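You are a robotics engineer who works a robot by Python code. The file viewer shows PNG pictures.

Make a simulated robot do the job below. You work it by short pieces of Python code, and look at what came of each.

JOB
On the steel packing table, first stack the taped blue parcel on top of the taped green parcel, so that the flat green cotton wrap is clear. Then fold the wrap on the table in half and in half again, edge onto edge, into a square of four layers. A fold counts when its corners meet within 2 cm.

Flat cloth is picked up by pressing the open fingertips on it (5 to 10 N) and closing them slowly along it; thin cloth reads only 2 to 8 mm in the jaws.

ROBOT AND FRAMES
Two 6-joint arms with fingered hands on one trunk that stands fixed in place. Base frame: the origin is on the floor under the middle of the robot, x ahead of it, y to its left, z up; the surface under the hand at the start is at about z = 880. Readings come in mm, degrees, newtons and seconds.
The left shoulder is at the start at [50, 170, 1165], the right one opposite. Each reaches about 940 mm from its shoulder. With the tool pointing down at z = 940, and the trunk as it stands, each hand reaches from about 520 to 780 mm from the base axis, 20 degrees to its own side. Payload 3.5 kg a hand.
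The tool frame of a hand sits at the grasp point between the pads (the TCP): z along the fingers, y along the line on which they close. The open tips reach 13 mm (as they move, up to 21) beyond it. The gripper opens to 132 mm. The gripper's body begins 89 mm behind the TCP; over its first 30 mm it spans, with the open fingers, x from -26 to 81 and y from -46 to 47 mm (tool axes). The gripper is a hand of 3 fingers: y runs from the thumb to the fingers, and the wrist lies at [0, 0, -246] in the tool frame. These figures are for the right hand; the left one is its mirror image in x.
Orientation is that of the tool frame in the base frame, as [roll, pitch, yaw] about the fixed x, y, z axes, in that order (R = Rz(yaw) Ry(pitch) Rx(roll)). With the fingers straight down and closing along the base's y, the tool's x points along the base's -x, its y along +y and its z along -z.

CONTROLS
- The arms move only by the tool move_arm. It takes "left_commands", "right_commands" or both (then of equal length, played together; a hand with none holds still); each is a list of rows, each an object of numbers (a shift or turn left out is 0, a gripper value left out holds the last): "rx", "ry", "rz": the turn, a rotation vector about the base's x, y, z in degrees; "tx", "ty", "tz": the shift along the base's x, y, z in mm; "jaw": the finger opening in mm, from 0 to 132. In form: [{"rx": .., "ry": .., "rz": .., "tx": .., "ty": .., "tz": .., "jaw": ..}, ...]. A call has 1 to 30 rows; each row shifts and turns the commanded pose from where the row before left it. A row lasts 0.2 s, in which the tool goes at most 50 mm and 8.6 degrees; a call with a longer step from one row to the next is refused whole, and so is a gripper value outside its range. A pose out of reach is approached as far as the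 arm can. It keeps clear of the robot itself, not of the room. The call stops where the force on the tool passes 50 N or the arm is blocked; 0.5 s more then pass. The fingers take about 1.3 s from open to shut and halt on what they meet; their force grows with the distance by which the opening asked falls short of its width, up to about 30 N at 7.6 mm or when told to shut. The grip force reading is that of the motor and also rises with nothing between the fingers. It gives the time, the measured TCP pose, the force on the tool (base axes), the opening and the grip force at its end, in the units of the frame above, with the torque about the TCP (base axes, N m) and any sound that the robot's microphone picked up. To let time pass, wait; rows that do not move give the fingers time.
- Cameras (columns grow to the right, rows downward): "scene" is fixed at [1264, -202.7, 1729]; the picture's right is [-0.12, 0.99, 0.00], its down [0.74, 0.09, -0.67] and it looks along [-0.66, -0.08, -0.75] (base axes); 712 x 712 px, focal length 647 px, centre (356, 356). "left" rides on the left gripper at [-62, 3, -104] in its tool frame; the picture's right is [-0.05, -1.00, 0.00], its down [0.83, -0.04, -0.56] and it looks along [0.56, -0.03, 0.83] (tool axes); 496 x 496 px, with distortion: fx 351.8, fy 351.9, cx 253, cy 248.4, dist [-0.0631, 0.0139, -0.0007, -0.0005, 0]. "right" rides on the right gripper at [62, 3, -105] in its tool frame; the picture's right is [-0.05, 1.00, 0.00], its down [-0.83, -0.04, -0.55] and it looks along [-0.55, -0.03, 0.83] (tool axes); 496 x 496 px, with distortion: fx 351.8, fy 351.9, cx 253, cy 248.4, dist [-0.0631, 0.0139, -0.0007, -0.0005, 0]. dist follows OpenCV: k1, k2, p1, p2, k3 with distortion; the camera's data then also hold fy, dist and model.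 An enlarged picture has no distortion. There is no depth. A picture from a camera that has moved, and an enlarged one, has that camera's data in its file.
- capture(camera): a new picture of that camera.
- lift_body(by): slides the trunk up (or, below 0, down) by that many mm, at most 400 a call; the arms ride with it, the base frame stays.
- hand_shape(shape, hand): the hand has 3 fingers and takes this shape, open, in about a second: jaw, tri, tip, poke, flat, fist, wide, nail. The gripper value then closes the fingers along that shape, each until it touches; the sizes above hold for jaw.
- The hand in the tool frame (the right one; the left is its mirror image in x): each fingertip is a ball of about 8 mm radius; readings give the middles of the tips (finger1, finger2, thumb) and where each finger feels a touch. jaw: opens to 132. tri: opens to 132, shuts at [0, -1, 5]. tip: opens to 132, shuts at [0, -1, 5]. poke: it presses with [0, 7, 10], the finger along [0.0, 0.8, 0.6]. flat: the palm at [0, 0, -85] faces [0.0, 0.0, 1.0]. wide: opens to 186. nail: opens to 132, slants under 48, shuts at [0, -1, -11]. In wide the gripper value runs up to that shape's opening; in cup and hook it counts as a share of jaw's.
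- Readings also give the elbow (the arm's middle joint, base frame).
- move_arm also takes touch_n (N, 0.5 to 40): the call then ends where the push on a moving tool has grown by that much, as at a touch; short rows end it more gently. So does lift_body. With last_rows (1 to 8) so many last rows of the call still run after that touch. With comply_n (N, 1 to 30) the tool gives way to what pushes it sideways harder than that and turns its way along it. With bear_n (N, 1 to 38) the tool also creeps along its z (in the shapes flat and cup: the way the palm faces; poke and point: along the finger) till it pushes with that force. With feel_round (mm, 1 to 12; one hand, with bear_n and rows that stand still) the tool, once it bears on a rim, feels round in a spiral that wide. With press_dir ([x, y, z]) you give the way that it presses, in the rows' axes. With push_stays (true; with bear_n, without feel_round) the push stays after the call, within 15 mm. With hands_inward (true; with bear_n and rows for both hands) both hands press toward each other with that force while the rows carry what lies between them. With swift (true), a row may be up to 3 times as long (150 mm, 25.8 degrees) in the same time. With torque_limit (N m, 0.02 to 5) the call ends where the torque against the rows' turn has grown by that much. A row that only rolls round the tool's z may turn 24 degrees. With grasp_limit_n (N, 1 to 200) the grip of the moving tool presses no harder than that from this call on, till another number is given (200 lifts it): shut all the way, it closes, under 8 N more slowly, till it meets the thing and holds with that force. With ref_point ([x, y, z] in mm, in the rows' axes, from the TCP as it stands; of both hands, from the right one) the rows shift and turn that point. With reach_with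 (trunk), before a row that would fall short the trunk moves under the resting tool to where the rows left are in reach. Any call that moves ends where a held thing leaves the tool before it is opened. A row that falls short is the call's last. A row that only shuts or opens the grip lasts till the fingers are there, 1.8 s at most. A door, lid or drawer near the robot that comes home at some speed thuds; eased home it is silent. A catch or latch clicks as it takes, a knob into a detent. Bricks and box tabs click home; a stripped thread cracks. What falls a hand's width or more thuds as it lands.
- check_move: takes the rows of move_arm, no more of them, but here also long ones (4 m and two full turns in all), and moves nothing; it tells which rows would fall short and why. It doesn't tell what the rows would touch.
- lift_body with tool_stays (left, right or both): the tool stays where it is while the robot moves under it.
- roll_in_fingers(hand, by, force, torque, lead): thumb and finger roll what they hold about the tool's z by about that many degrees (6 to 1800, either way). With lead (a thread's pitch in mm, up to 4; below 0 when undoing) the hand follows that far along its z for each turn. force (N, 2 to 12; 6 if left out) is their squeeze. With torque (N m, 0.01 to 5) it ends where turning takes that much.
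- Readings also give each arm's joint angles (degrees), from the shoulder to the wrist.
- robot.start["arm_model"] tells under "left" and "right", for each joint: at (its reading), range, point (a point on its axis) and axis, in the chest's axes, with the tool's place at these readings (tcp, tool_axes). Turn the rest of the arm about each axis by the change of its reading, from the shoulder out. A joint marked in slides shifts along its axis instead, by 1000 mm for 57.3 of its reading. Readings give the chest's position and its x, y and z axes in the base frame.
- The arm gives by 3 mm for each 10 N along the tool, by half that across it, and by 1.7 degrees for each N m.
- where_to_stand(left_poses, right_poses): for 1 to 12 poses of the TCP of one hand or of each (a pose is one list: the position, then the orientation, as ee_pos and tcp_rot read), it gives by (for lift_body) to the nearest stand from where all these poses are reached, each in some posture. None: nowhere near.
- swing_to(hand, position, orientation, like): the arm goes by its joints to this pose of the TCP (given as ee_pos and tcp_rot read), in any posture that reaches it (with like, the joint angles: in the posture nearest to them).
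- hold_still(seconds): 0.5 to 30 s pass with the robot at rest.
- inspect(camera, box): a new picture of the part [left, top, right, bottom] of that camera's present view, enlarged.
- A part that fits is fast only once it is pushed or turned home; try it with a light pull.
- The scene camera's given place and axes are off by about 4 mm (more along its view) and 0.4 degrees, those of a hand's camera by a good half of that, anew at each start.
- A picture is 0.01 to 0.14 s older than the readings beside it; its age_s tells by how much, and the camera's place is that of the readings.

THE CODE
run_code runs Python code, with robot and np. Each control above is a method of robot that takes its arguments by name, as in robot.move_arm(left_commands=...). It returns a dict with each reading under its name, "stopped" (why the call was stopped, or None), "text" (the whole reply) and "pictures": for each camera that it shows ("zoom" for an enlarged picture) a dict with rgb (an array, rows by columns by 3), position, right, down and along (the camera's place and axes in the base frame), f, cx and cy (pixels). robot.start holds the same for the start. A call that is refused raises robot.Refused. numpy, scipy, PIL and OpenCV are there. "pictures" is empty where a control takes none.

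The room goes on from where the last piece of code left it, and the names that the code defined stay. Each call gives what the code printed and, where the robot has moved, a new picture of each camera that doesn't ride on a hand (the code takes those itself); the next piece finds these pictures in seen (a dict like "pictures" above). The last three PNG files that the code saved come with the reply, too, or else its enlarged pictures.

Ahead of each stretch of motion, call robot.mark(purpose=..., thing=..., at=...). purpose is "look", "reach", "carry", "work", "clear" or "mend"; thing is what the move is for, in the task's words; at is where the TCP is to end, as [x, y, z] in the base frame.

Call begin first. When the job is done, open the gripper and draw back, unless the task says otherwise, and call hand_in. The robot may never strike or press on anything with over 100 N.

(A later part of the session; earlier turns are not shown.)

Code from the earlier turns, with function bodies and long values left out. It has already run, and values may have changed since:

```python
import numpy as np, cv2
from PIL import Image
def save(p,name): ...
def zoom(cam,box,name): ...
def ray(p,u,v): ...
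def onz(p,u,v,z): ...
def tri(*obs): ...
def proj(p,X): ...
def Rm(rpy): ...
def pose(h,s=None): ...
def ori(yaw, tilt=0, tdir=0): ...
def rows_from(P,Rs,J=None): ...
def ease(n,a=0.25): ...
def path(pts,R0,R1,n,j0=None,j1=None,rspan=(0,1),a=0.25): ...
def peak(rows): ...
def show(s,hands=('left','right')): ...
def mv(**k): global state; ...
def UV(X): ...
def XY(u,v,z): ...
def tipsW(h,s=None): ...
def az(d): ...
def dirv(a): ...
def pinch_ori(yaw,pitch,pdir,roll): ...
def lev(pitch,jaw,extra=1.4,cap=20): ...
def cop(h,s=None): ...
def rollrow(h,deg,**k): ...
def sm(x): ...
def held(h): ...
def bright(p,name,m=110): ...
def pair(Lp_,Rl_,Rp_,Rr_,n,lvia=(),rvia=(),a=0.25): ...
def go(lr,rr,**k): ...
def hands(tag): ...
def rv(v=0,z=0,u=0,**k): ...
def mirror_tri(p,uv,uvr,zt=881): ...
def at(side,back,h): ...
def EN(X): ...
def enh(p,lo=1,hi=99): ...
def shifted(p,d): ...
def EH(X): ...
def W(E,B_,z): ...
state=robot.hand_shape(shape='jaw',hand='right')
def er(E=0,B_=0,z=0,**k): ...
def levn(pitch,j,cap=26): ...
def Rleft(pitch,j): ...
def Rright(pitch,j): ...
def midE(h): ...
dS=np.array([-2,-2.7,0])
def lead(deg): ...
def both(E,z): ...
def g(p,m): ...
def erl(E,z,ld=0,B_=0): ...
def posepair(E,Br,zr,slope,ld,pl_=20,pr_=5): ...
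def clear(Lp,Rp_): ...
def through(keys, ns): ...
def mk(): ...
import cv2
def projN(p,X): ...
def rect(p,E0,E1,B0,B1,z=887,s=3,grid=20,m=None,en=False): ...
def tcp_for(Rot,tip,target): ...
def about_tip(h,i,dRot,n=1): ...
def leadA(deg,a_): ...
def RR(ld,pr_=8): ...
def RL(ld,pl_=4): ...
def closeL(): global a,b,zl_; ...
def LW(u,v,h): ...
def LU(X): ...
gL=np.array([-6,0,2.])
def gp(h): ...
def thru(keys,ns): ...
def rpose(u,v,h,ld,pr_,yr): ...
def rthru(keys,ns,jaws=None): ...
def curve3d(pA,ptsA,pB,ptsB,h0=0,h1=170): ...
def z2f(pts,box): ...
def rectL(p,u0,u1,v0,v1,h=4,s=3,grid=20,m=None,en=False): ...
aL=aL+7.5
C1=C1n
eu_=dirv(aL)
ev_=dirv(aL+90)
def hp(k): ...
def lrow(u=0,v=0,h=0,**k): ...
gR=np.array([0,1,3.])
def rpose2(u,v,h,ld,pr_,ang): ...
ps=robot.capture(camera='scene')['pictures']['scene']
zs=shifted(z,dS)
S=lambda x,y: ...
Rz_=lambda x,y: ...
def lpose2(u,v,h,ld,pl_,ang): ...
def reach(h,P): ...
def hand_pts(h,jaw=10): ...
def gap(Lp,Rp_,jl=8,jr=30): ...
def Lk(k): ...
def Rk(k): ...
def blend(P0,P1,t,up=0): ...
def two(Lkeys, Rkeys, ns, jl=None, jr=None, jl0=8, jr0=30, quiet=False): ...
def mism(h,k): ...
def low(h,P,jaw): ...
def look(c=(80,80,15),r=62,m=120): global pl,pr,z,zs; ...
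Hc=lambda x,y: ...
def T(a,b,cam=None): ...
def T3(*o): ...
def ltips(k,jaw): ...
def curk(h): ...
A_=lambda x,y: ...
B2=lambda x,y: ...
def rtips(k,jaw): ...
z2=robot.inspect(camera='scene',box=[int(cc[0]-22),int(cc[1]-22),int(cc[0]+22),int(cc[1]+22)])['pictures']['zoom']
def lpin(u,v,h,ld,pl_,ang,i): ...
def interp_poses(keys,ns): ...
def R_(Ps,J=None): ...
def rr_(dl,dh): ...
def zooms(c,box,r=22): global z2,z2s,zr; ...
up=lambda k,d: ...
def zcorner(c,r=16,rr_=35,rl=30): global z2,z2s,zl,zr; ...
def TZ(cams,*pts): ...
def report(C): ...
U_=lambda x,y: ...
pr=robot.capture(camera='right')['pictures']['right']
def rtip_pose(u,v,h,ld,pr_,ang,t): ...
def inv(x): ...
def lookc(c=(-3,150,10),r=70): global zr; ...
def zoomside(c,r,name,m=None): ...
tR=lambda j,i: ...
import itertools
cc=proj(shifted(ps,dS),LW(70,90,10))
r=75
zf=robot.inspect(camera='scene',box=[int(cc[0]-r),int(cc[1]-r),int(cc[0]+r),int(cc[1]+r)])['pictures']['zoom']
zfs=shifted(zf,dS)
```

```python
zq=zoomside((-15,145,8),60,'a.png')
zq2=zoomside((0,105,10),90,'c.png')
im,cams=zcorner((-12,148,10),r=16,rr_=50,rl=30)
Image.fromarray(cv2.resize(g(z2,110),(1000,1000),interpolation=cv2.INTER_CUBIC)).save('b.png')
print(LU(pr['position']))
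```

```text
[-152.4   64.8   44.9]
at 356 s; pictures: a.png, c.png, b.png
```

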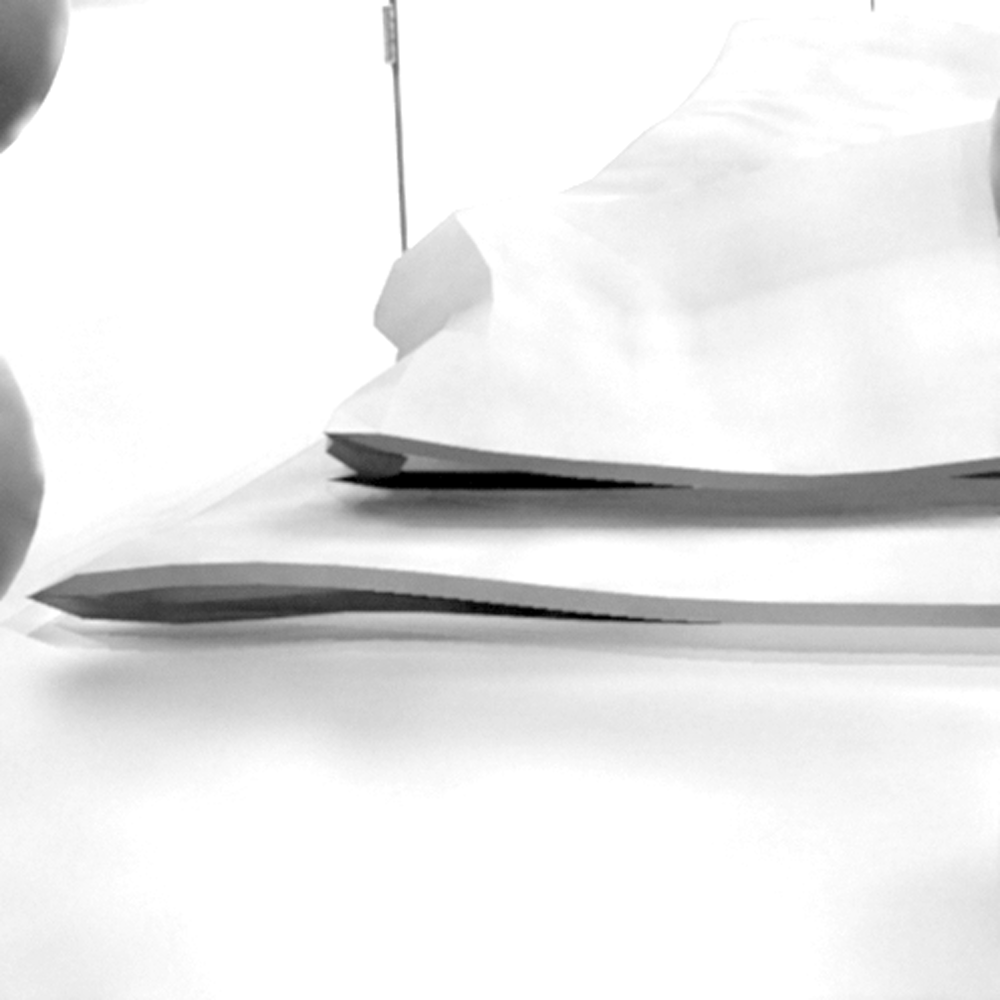

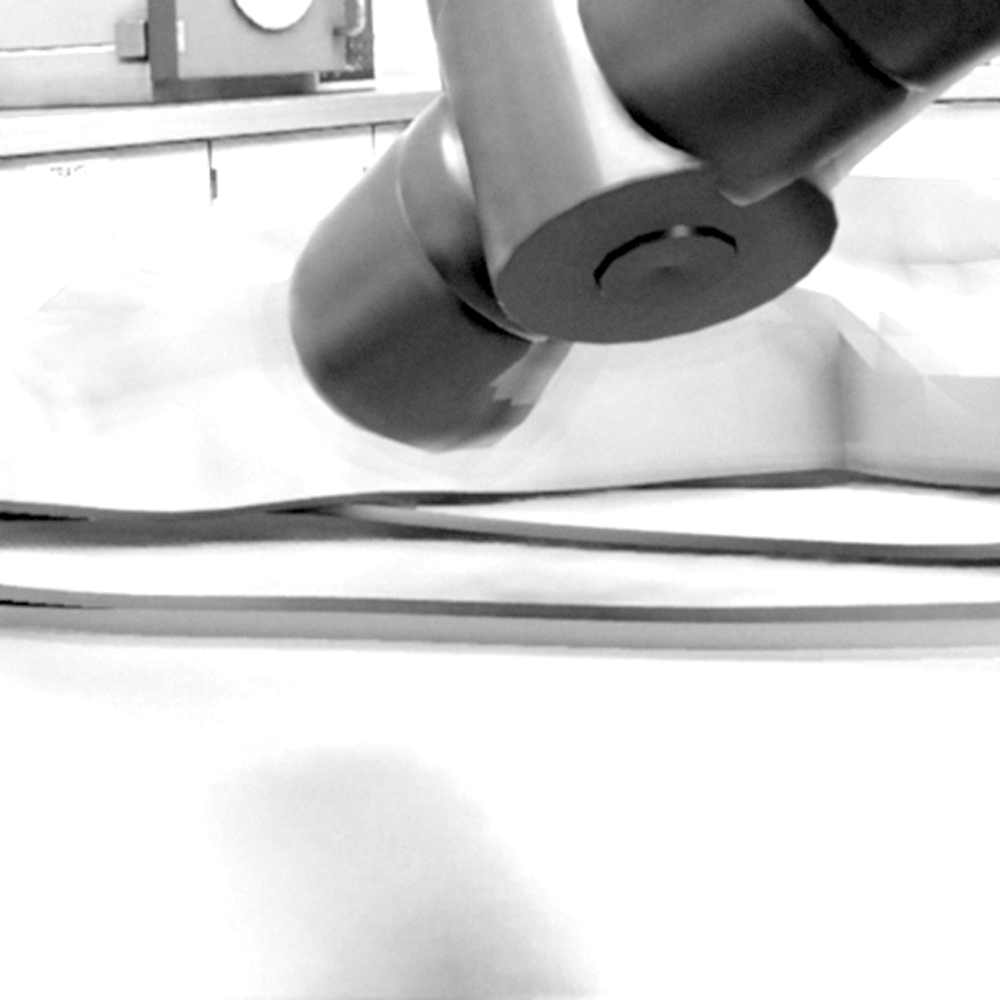

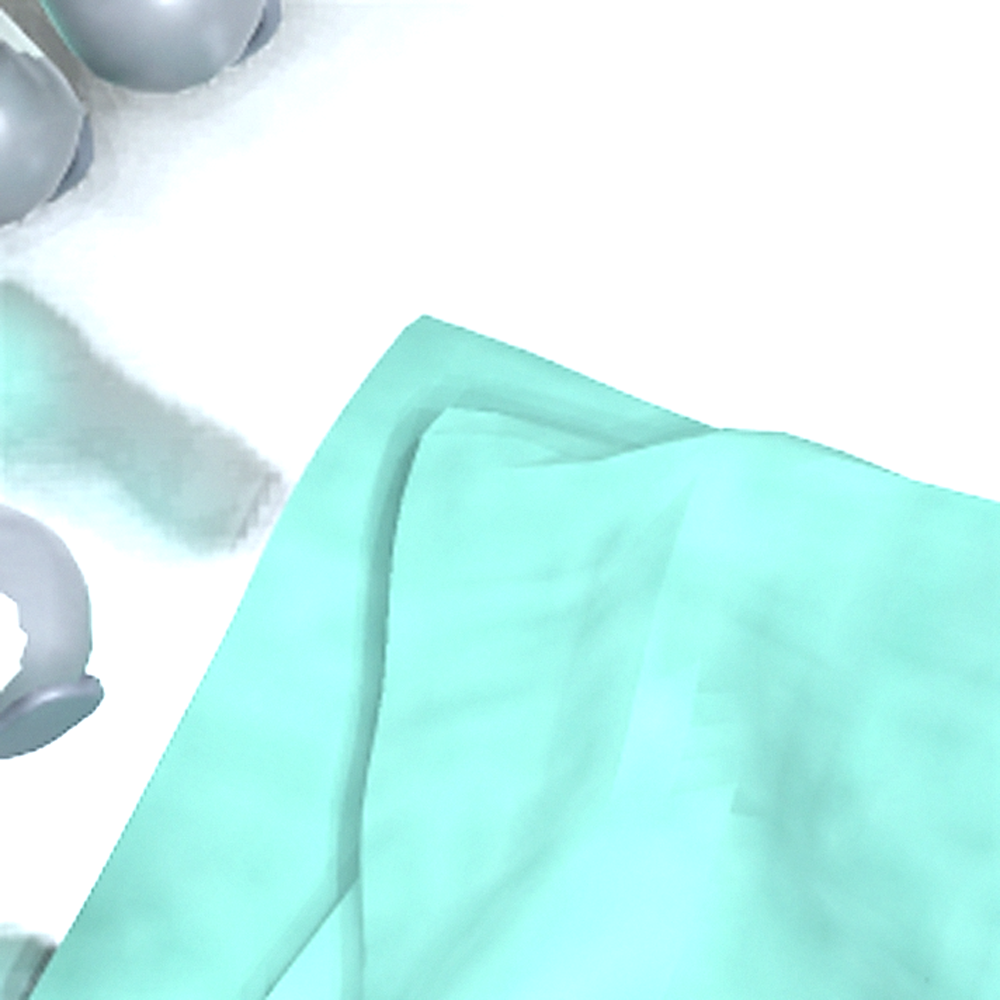

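```python
cc=proj(shifted(ps,dS),LW(15,22,10)); r=18
z3=robot.inspect(camera='scene',box=[int(cc[0]-r),int(cc[1]-r),int(cc[0]+r),int(cc[1]+r)])['pictures']['zoom']; z3s=shifted(z3,dS)
Image.fromarray(cv2.resize(g(z3,125),(1000,1000),interpolation=cv2.INTER_CUBIC)).save('b.png')
Image.fromarray(rectL(z3s,-10,50,-20,60,h=12,s=12,grid=10,m=125)).save('a.png')
print(gL,gR)
for ldL,plL,aLl in ((-24,8,15),(-25,18,0),(-25,18,15),(-25,12,25),(-15,15,15),(-30,8,15)):
    Lp=lpin(-11,140,12,ldL,plL,aLl,1)
    print('L',ldL,plL,aLl,'reach',reach('left',Lp),'low',low('left',Lp,3),[LU(Lp[0]+Lp[1].apply(t)).round(0) for t in state['left_fingertips']])
    for ld,p_,a_ in ((28,-8,13),(28,-8,30),(20,10,13),(20,20,0),(20,25,-20)):
        Rp=rtip_pose(12,16,12,ld,p_,a_,tR(40,1))
        print('   R',ld,p_,a_,'clear',clear(Lp,Rp),'gap',gap(Lp,Rp,3,40),'reach',reach('right',Rp),[LU(Rp[0]+Rp[1].apply(t)).round(0) for t in state['right_fingertips']], LU(Rp[0]+Rp[1].apply([62,3,-105])).round())
```

```text
[-6.  0.  2.] [0. 1. 3.]
L -24 8 15 reach 586 low (5.8, [12.0, 10.0, 4.0]) [array([ -3., 118.,  16.]), array([-11., 140.,  12.]), array([-25., 124.,  23.])]
   R 28 -8 13 clear 187 gap (38, (-66, 3, -112), (0, -47, -72)) reach 590 [array([16., -7., 15.]), array([11., 16., 12.]), array([62., 16., 41.])] [ -8. -48. 129.]
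   R 28 -8 30 clear 189 gap (29, (-66, 3, -112), (0, -54, -55)) reach 618 [array([23., -5., 15.]), array([11., 16., 12.]), array([60., 30., 41.])] [ 12. -51. 129.]
   R 20 10 13 clear 162 gap (58, (-66, 3, -112), (0, -20, -115)) reach 668 [array([19., -6.,  8.]), array([11., 16., 12.]), array([67., 17., 30.])] [ 24. -76. 110.]
   R 20 20 0 clear 173 gap (79, (-12, 10, 4), (-12, 28, 4)) reach 696 [array([15., -6.,  4.]), array([11., 16., 12.]), array([67.,  5., 28.])] [  9. -91.  94.]
   R 20 25 -20 clear 194 gap (79, (-12, 10, 4), (-12, 32, -3)) reach 685 [array([ 8., -5.,  2.]), array([12., 16., 12.]), array([ 60., -13.,  28.])] [-27. -91.  85.]
L -25 18 0 reach 567 low (5.6, [12.0, 15.0, -3.0]) [array([ -7., 117.,  20.]), array([-11., 140.,  12.]), array([-28., 129.,  25.])]
   R 28 -8 13 clear 201 gap (43, (-66, 3, -112), (0, -20, -115)) reach 590 [array([16., -7., 15.]), array([11., 16., 12.]), array([62., 16., 41.])] [ -8. -48. 129.]
   R 28 -8 30 clear 203 gap (40, (-66, 3, -112), (0, -51, -64)) reach 618 [array([23., -5., 15.]), array([11., 16., 12.]), array([60., 30., 41.])] [ 12. -51. 129.]
   R 20 10 13 clear 178 gap (66, (-66, 3, -112), (0, -20, -115)) reach 668 [array([19., -6.,  8.]), array([11., 16., 12.]), array([67., 17., 30.])] [ 24. -76. 110.]
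   R 20 20 0 clear 188 gap (80, (-12, 10, 4), (-12, 28, 4)) reach 696 [array([15., -6.,  4.]), array([11., 16., 12.]), array([67.,  5., 28.])] [  9. -91.  94.]
   R 20 25 -20 clear 208 gap (79, (-12, 10, 4), (-12, 32, -3)) reach 685 [array([ 8., -5.,  2.]), array([12., 16., 12.]), array([ 60., -13.,  28.])] [-27. -91.  85.]
L -25 18 15 reach 546 low (5.6, [12.0, 15.0, -3.0]) [array([ -2., 119.,  20.]), array([-11., 140.,  12.]), array([-24., 125.,  25.])]
   R 28 -8 13 clear 186 gap (59, (-66, 3, -112), (0, -20, -115)) reach 590 [array([16., -7., 15.]), array([11., 16., 12.]), array([62., 16., 41.])] [ -8. -48. 129.]
   R 28 -8 30 clear 188 gap (53, (-66, 3, -112), (0, -54, -55)) reach 618 [array([23., -5., 15.]), array([11., 16., 12.]), array([60., 30., 41.])] [ 12. -51. 129.]
   R 20 10 13 clear 164 gap (80, (-12, 10, 4), (-12, 28, 4)) reach 668 [array([19., -6.,  8.]), array([11., 16., 12.]), array([67., 17., 30.])] [ 24. -76. 110.]
   R 20 20 0 clear 173 gap (81, (-12, 10, 4), (-12, 28, 4)) reach 696 [array([15., -6.,  4.]), array([11., 16., 12.]), array([67.,  5., 28.])] [  9. -91.  94.]
   R 20 25 -20 clear 192 gap (80, (-12, 10, 4), (-12, 32, -3)) reach 685 [array([ 8., -5.,  2.]), array([12., 16., 12.]), array([ 60., -13.,  28.])] [-27. -91.  85.]
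L -25 12 25 reach 556 low (5.8, [12.0, 15.0, -3.0]) [array([  1., 120.,  18.]), array([-11., 140.,  12.]), array([-22., 122.,  24.])]
   R 28 -8 13 clear 180 gap (60, (-66, 3, -112), (0, -51, -64)) reach 590 [array([16., -7., 15.]), array([11., 16., 12.]), array([62., 16., 41.])] [ -8. -48. 129.]
   R 28 -8 30 clear 182 gap (49, (-66, 3, -112), (0, -58, -47)) reach 618 [array([23., -5., 15.]), array([11., 16., 12.]), array([60., 30., 41.])] [ 12. -51. 129.]
   R 20 10 13 clear 157 gap (80, (-66, 3, -112), (0, -51, -64)) reach 668 [array([19., -6.,  8.]), array([11., 16., 12.]), array([67., 17., 30.])] [ 24. -76. 110.]
   R 20 20 0 clear 167 gap (81, (-12, 10, 4), (-12, 28, 4)) reach 696 [array([15., -6.,  4.]), array([11., 16., 12.]), array([67.,  5., 28.])] [  9. -91.  94.]
   R 20 25 -20 clear 186 gap (81, (-12, 10, 4), (-12, 28, 4)) reach 685 [array([ 8., -5.,  2.]), array([12., 16., 12.]), array([ 60., -13.,  28.])] [-27. -91.  85.]
L -15 15 15 reach 570 low (5.8, [12.0, 10.0, 4.0]) [array([ -3., 118.,  19.]), array([-11., 140.,  12.]), array([-27., 124.,  22.])]
   R 28 -8 13 clear 146 gap (39, (-66, 3, -112), (0, -20, -115)) reach 590 [array([16., -7., 15.]), array([11., 16., 12.]), array([62., 16., 41.])] [ -8. -48. 129.]
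   R 28 -8 30 clear 148 gap (43, (-66, 3, -112), (0, -20, -115)) reach 618 [array([23., -5., 15.]), array([11., 16., 12.]), array([60., 30., 41.])] [ 12. -51. 129.]
   R 20 10 13 clear 123 gap (66, (-66, 3, -112), (0, -20, -115)) reach 668 [array([19., -6.,  8.]), array([11., 16., 12.]), array([67., 17., 30.])] [ 24. -76. 110.]
   R 20 20 0 clear 133 gap (80, (-12, 10, 4), (-12, 28, 4)) reach 696 [array([15., -6.,  4.]), array([11., 16., 12.]), array([67.,  5., 28.])] [  9. -91.  94.]
   R 20 25 -20 clear 153 gap (80, (-12, 10, 4), (-12, 32, -3)) reach 685 [array([ 8., -5.,  2.]), array([12., 16., 12.]), array([ 60., -13.,  28.])] [-27. -91.  85.]
L -30 8 15 reach 581 low (5.1, [12.0, 15.0, -3.0]) [array([ -3., 118.,  16.]), array([-11., 140.,  12.]), array([-24., 124.,  25.])]
   R 28 -8 13 clear 212 gap (41, (-66, 3, -112), (0, -51, -64)) reach 590 [array([16., -7., 15.]), array([11., 16., 12.]), array([62., 16., 41.])] [ -8. -48. 129.]
   R 28 -8 30 clear 213 gap (29, (-66, 3, -112), (0, -58, -47)) reach 618 [array([23., -5., 15.]), array([11., 16., 12.]), array([60., 30., 41.])] [ 12. -51. 129.]
   R 20 10 13 clear 187 gap (60, (-66, 3, -112), (0, -54, -55)) reach 668 [array([19., -6.,  8.]), array([11., 16., 12.]), array([67., 17., 30.])] [ 24. -76. 110.]
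   R 20 20 0 clear 197 gap (79, (-12, 10, 4), (-12, 28, 4)) reach 696 [array([15., -6.,  4.]), array([11., 16., 12.]), array([67.,  5., 28.])] [  9. -91.  94.]
   R 20 25 -20 clear 218 gap (79, (-12, 10, 4), (-12, 32, -3)) reach 685 [array([ 8., -5.,  2.]), array([12., 16., 12.]), array([ 60., -13.,  28.])] [-27. -91.  85.]
at 356 s; pictures: b.png, a.png
```

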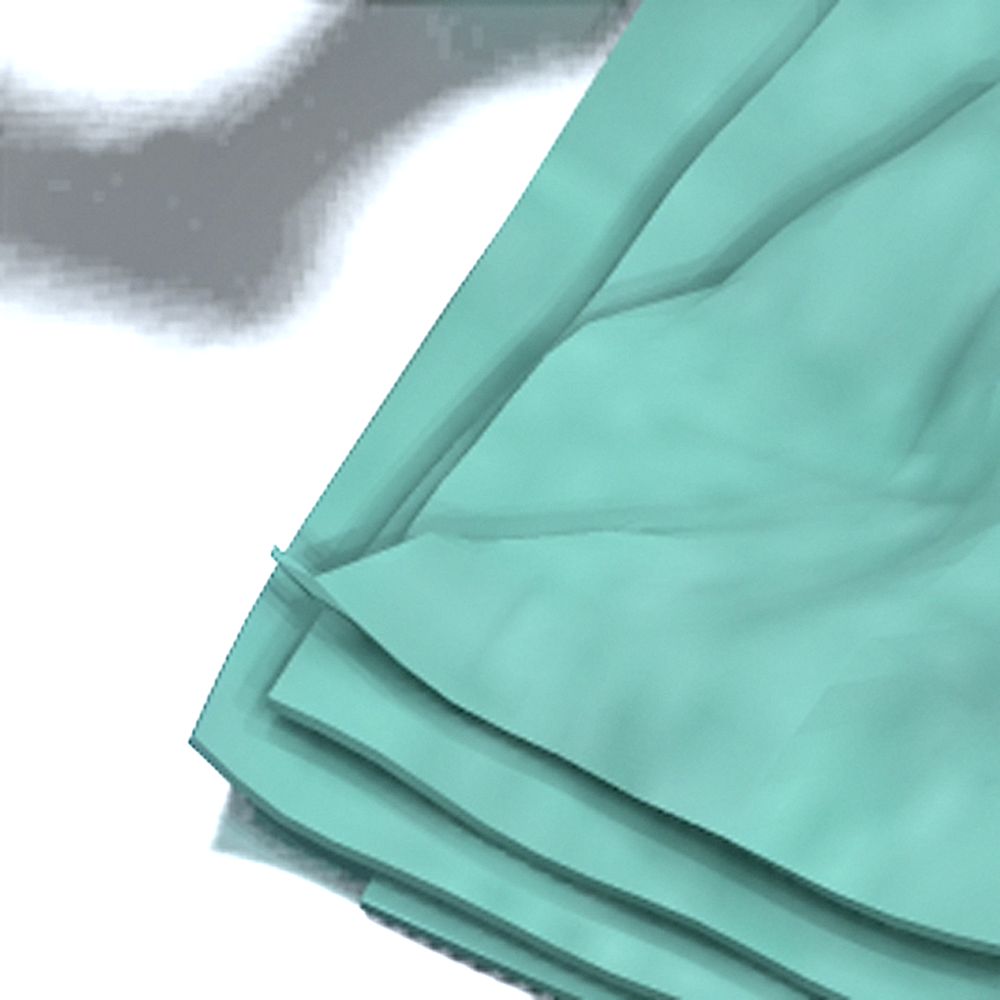

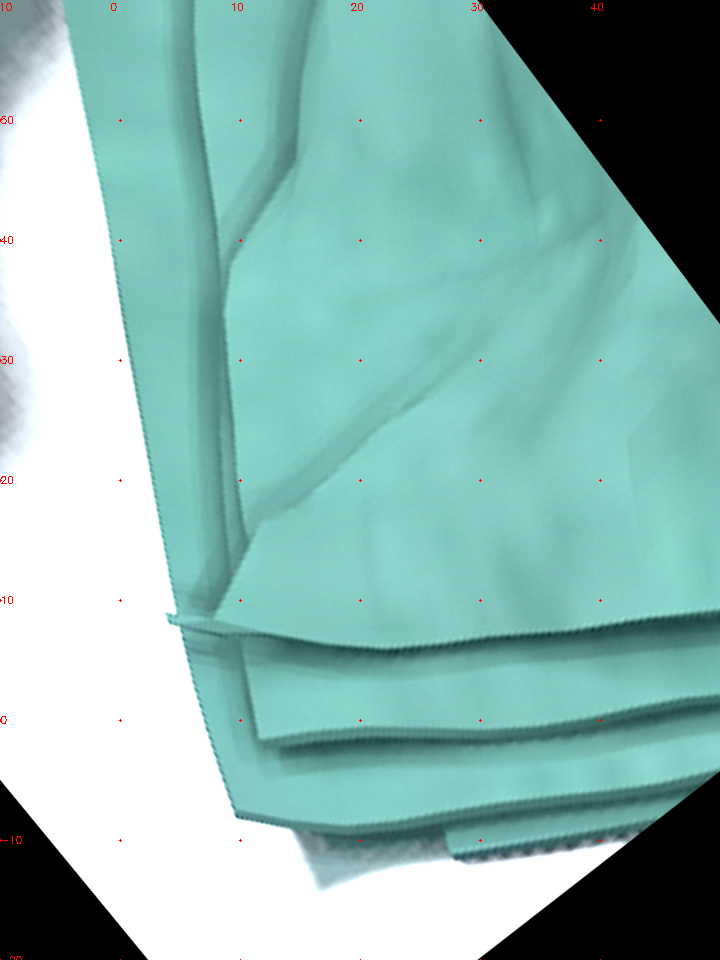

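```python
oL=(-15,20,15); oR=(26,-13,13)
Lkeys=[pose('left'),lpin(118,130,42,-23,10,15,1),lpin(30,139,52,-17,18,15,1),lpin(-11,140,30,*oL,1)]
Rkeys=[pose('right'),Rk((-50,85,48,9,33,-36)),rtip_pose(0,22,52,22,-2,3,tR(40,1)),rtip_pose(14,12,30,*oR,tR(40,1))]
Ls=interp_poses(Lkeys,[4,7,5]); Rs=interp_poses(Rkeys,[5,7,4])
for a,b in zip(Ls,Rs): print(clear(a,b),gap(a,b,3,40)[0],reach('left',a),reach('right',b),low('left',a,3)[0],low('right',b,40)[0])
lr,rr=R_(Ls),R_(Rs)
print(max(np.linalg.norm([r.get(k,0) for k in('rx','ry','rz')]) for r in rr), max(np.linalg.norm([r.get(k,0) for k in('tx','ty','tz')]) for r in lr+rr))
print(lr[0],rr[0])
print(robot.check_move(left_commands=lr,right_commands=rr)['text'])
```

```text
418 111 610 580 3.9 8.3
410 115 607 586 14.2 12.7
400 116 604 592 23.7 17.0
389 116 600 596 31.3 21.1
376 114 597 600 35.8 25.0
355 106 591 603 38.3 28.5
331 93 583 602 40.5 31.0
302 79 576 603 42.4 33.8
271 70 568 605 43.9 36.7
240 71 562 606 45.0 39.6
211 69 557 606 45.6 42.3
188 73 553 603 45.8 44.4
171 63 551 595 44.6 45.1
161 57 550 590 41.3 42.6
151 51 550 584 36.4 37.6
143 47 550 578 30.4 30.8
136 42 550 572 23.8 23.1
6.590085499780346 18.881352381394933
{'tx': -0.3005622113478239, 'ty': -0.21229370370417655, 'tz': 10.370326979119, 'rx': 0.02993289783208435, 'ry': -0.519008818716968, 'rz': 0.2675012763546474} {'tx': 5.013110193067746, 'ty': -7.445634224182186, 'tz': 5.267503302027421, 'rx': -3.3450710971221858, 'ry': -2.578167473872358, 'rz': 4.133327697028568}
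every row is in reach
left fingertips at the last pose, as now bent (base frame): [[560.0, -247.0, 916.0], [538.0, -243.0, 907.0], [543.0, -264.0, 919.0]]
right fingertips at the last pose, as now bent (base frame): [[683.0, -296.0, 915.0], [662.0, -287.0, 910.0], [688.0, -243.0, 939.0]]
at 356 s; pictures: scene
```

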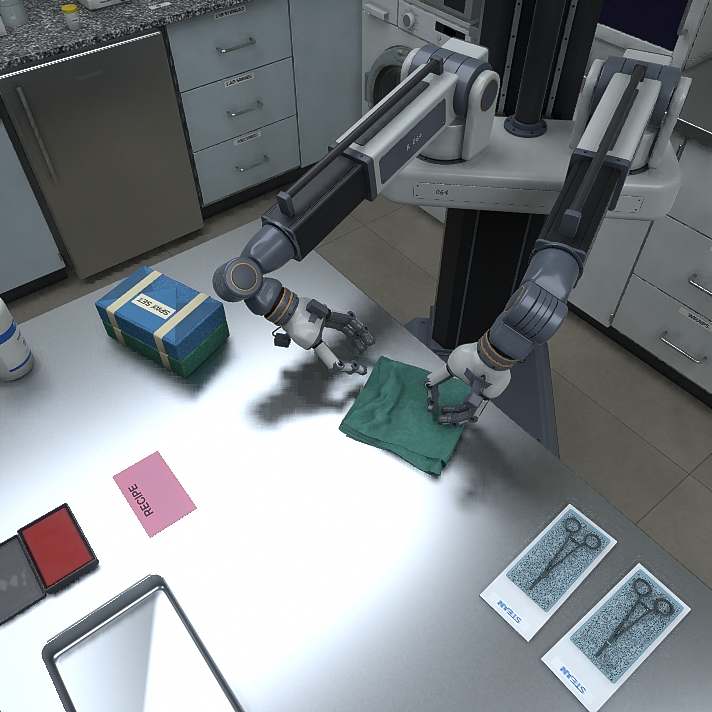

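```python
robot.mark(purpose='reach',thing='green cotton wrap: the two ends of its top edge',at=[float(x) for x in Rs[-1][0]])
go(lr,rr); show(state)
tw=lambda h:[LU(pose(h)[0]+pose(h)[1].apply(t)).round(1) for t in state[h+'_fingertips']]
print(tw('left'),tw('right'))
look((10,80,10),55)
```

```text
t 360.3 stopped None
left [543.6, -252.2, 919.5] [-163.7, 19.4, 169.2] F [1.5, 0.3, 0.1] M [-0.02, -0.04, -0.02] open 3.8 grip 0.0 tips [[-11.8, 10.3, 4.4], [12.4, 10.0, 5.0], [0.0, -10.8, 4.3]] q [-38.4, 87.8, 0.0, 7.3, 6.5, -63.4, 113.1]
right [679.0, -268.5, 929.3] [-153.2, -11.9, -24.0] F [0.4, -0.2, 1.3] M [-0.01, -0.01, -0.03] open 40.6 grip 0.1 tips [[11.6, 27.8, 5.6], [-12.2, 28.5, 5.0], [-0.1, -29.0, 4.3]] q [18.5, 88.1, 0.0, 8.6, 26.3, -75.2, 88.7]
    left joints allow a turn about the tool's z of: [280.0, -60.0]
    right joints allow a turn about the tool's z of: [80.0, -260.0]
    chest position: [1.3, -1.2, 1165.5]
[array([ -3.1, 120.3,  36.2]), array([-11.4, 141.4,  27.7]), array([-26.6, 125.5,  38. ])] [array([ 20.2, -12. ,  34. ]), array([16.4, 11.1, 29.3]), array([67.8, 11.2, 57.8])]
at 360 s; pictures: scene, b.png, a.png
```

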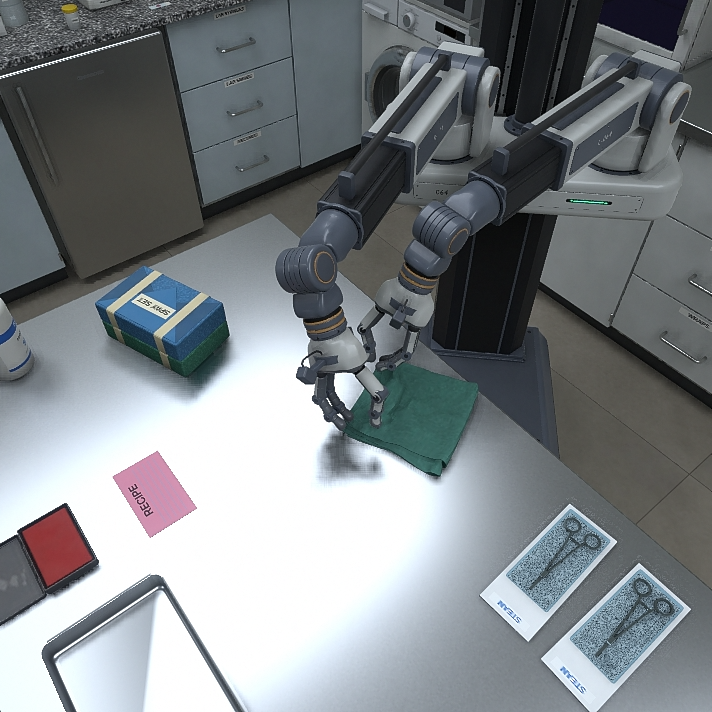

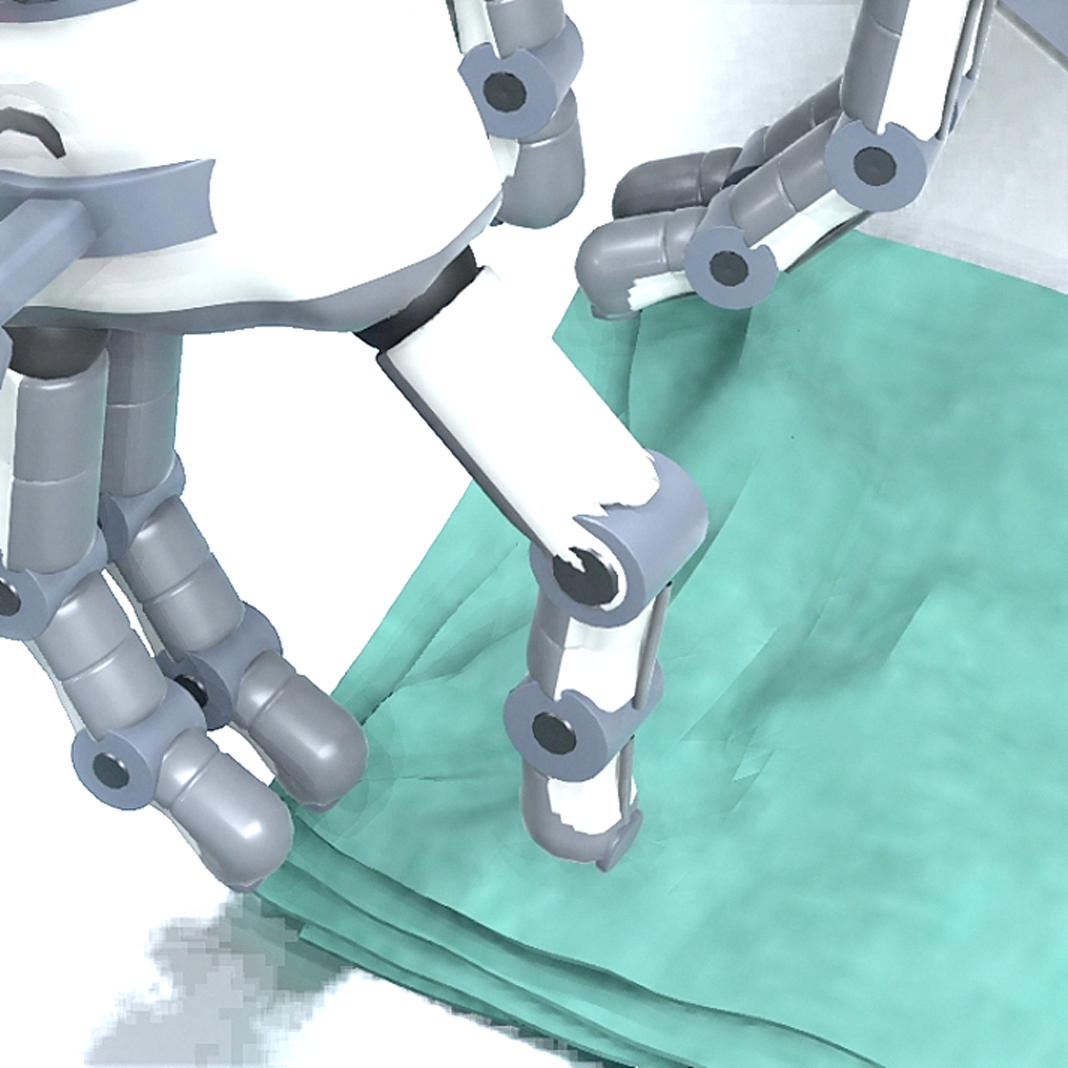

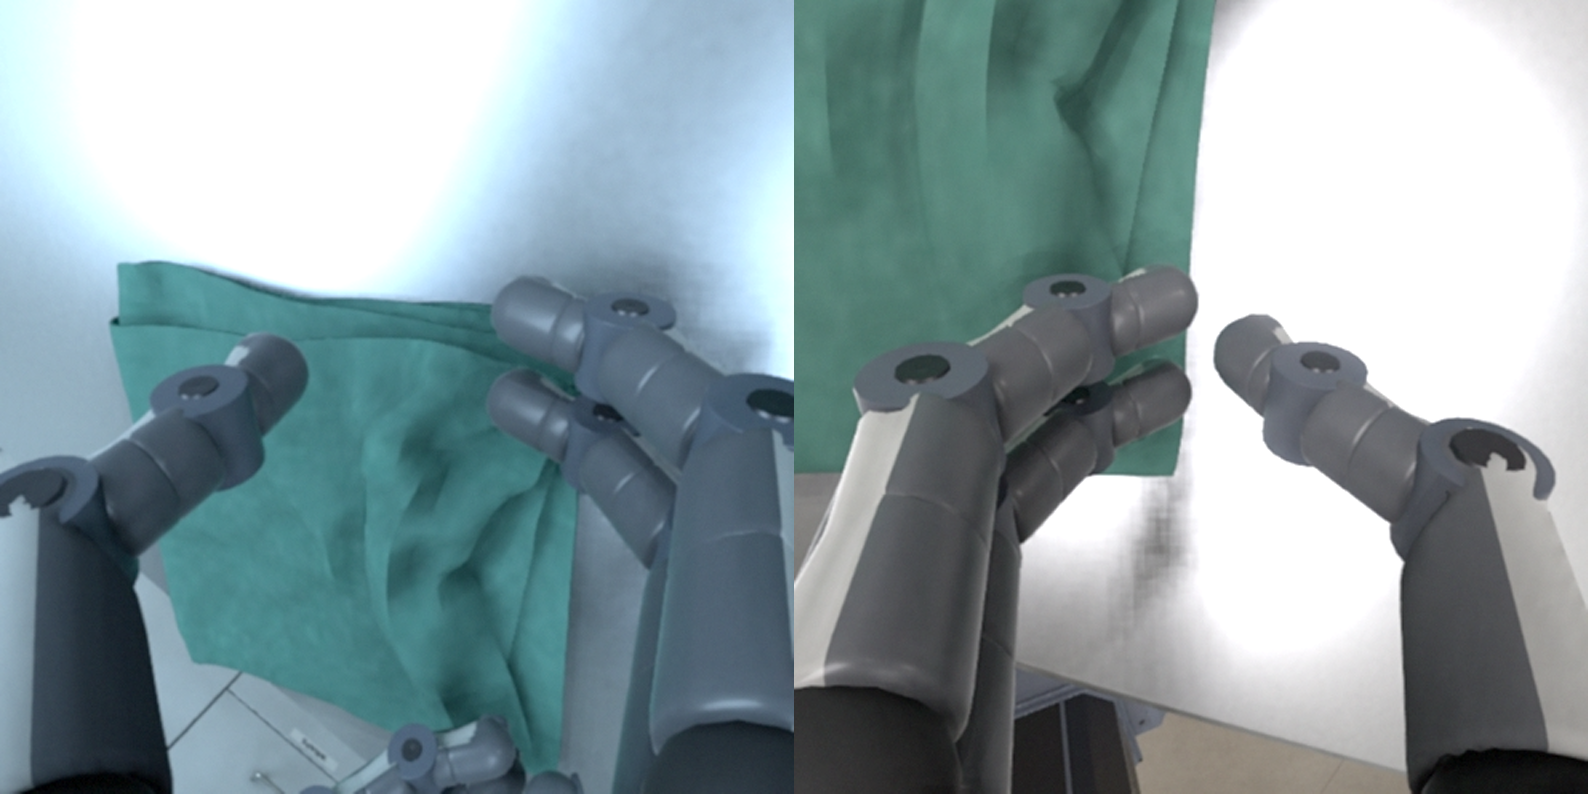

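```python
def drow(du=0,dv=0,dh=0):
    d=eu_*du+ev_*dv; return {'tx':float(d[0]),'ty':float(d[1]),'tz':float(dh)}
robot.mark(purpose='work',thing='green cotton wrap: hold the crease corner down',at=[float(x) for x in pose('left')[0]+[0,0,-16]])
mv(left_commands=[drow(0,-0.7,-4),drow(0,-0.7,-4)],right_commands=[drow(-1.2,0.5,-3),drow(-1.2,0.5,-3)])
mv(left_commands=[{}]*6,bear_n=5,push_stays=True,press_dir=[0,0,-1]); show(state,('left',))
print(tw('left'),tw('right'))
look((10,80,10),55)
Image.fromarray(rectL(zs,-50,70,-30,190,h=10,s=5,m=110)).save('c.png')
```

```text
t 362.8 stopped None
left [545.5, -253.9, 902.3] [-163.7, 19.4, 169.1] F [0.3, 0.1, 1.9] M [0.0, 0.01, -0.02] open 3.2 grip 0.1 tips [[-11.8, 10.3, 4.4], [11.9, 9.5, 4.8], [0.0, -10.8, 4.3]] q [-38.3, 85.9, 0.0, 7.5, 6.6, -61.5, 112.9]
    left_mean force: [-0.04, -0.02, 0.43]
    left_still pressing with: 5
    right_mean force: [-0.22, 0.05, 0.23]
    left joints allow a turn about the tool's z of: [280.0, -60.0]
    chest position: [1.2, -1.1, 1165.5]
[array([ -3.6, 117.7,  19. ]), array([-12.1, 138.4,  11. ]), array([-27.1, 123. ,  20.8])] [array([17.9, -9.5, 29.6]), array([14.1, 13.5, 24.9]), array([65.5, 13.6, 53.4])]
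at 363 s; pictures: scene, b.png, a.png, c.png
```

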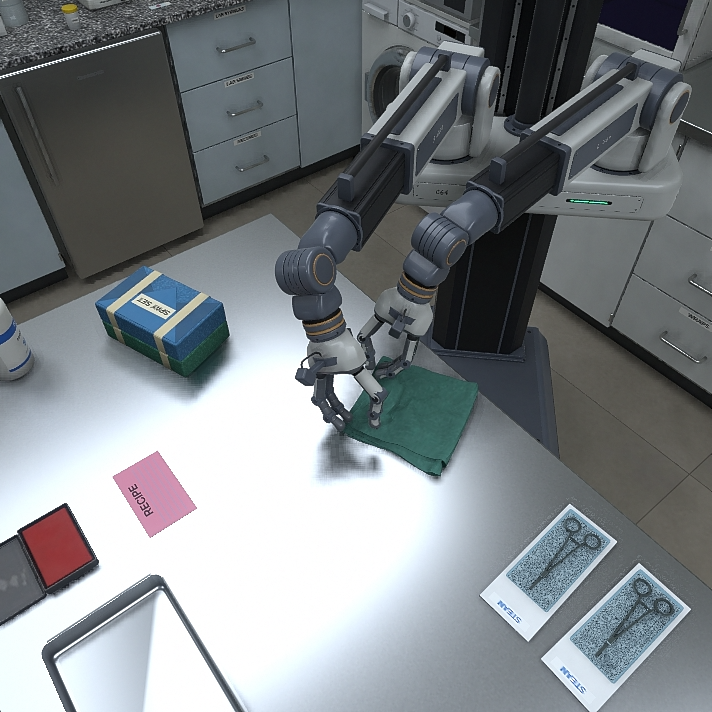

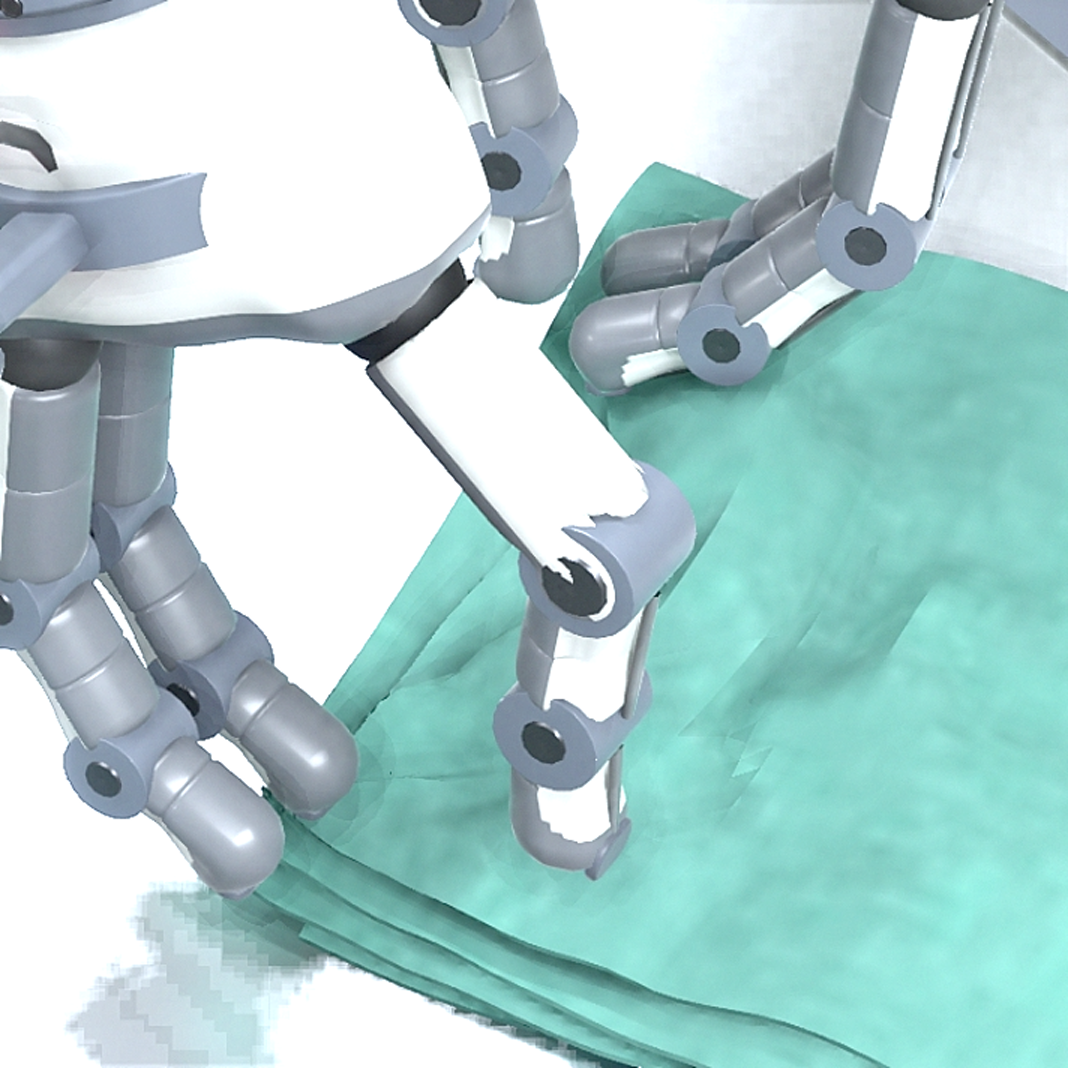

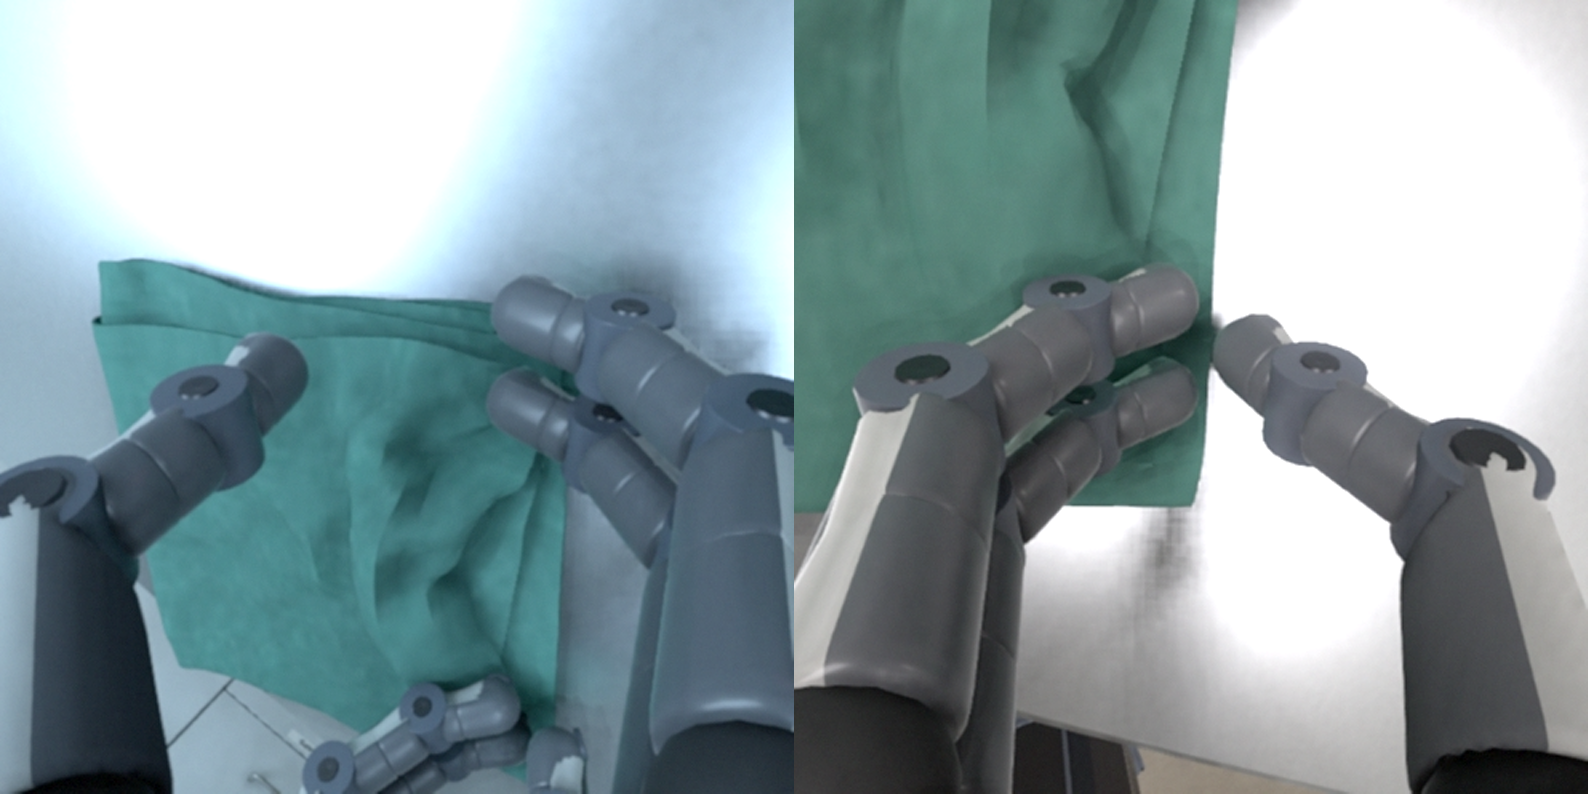

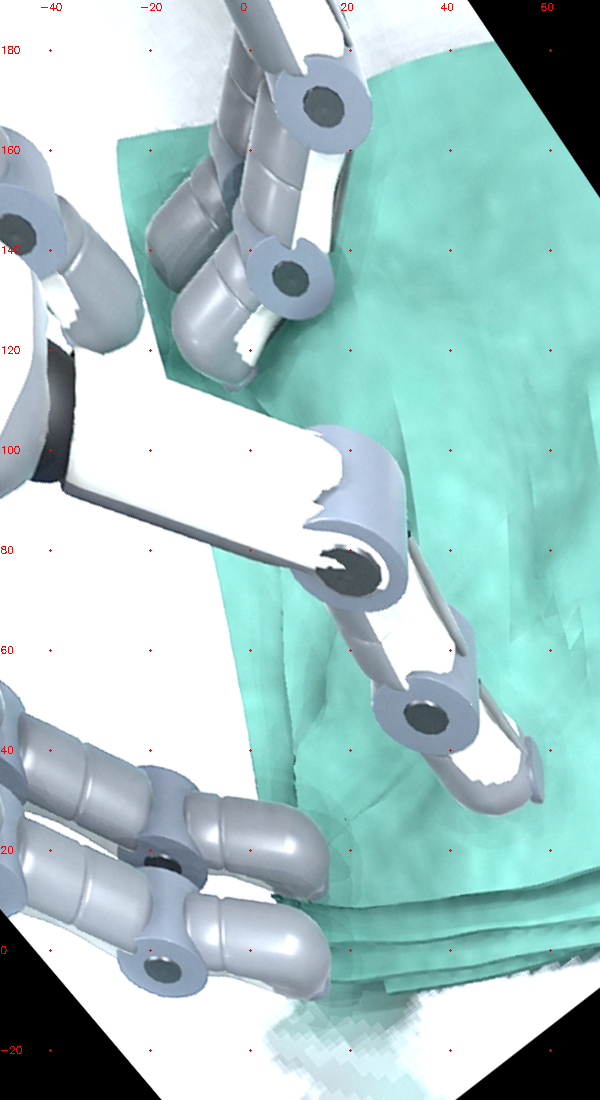

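```python
robot.mark(purpose='work',thing='green cotton wrap: stroke the top corner onto the others',at=[float(x) for x in pose('right')[0]+eu_*7-ev_*13+[0,0,-13]])
mv(right_commands=[{}]*6,bear_n=1.6,press_dir=[0,0,-1]); print(state['text'])
print(tw('left'),tw('right'))
look((15,15,10),25)
```

```text
t: 364.3
left_ee_pos: [545.9, -253.6, 901.9]
left_tcp_rot: [-163.7, 19.4, 169.1]
left_wrist_force: [0.7, -0.7, 5.5]
left_mean force: [0.68, 0.44, 4.97]
left_still pressing with: 5
left_moment: [0.0, 0.06, -0.02]
left_opening: 2.5
left_finger_force: 0.1
left_shape: jaw
left_fingertips: [[-11.8, 10.3, 4.4], [11.9, 9.5, 4.8], [0.0, -10.8, 4.3]]
left_joint angles: [-38.4, 85.9, 0.0, 7.4, 6.6, -61.5, 112.9]
left_elbow: [404.5, -109.6, 1132.6]
right_ee_pos: [676.3, -270.2, 919.6]
right_tcp_rot: [-153.2, -11.9, -24.0]
right_wrist_force: [-0.1, -0.3, 0.2]
right_mean force: [-0.18, 0.07, -0.07]
right_moment: [0.02, -0.02, 0.02]
right_opening: 40.6
right_finger_force: 0.0
right_shape: jaw
right_fingertips: [[11.6, 27.8, 5.6], [-12.2, 28.5, 5.0], [-0.1, -29.0, 4.3]]
right_joint angles: [18.7, 87.2, 0.0, 8.6, 26.5, -74.4, 88.1]
right_elbow: [494.1, -321.3, 1142.2]
right joints allow a turn about the tool's z of: [80.0, -260.0]
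trunk travel left (down, up): [-650.0, 60.0]
chest position: [1.0, -1.0, 1165.5]
chest axes: [[1.0, 0.0, -0.0006], [0.0, 1.0, 0.0005], [0.0006, -0.0005, 1.0]]
[array([ -3.1, 117.6,  18.6]), array([-11.7, 138.2,  10.6]), array([-26.6, 122.8,  20.4])] [array([ 17.3, -10.5,  24.3]), array([13.5, 12.5, 19.6]), array([64.9, 12.6, 48.1])]
at 364 s; pictures: scene, b.png, a.png
```

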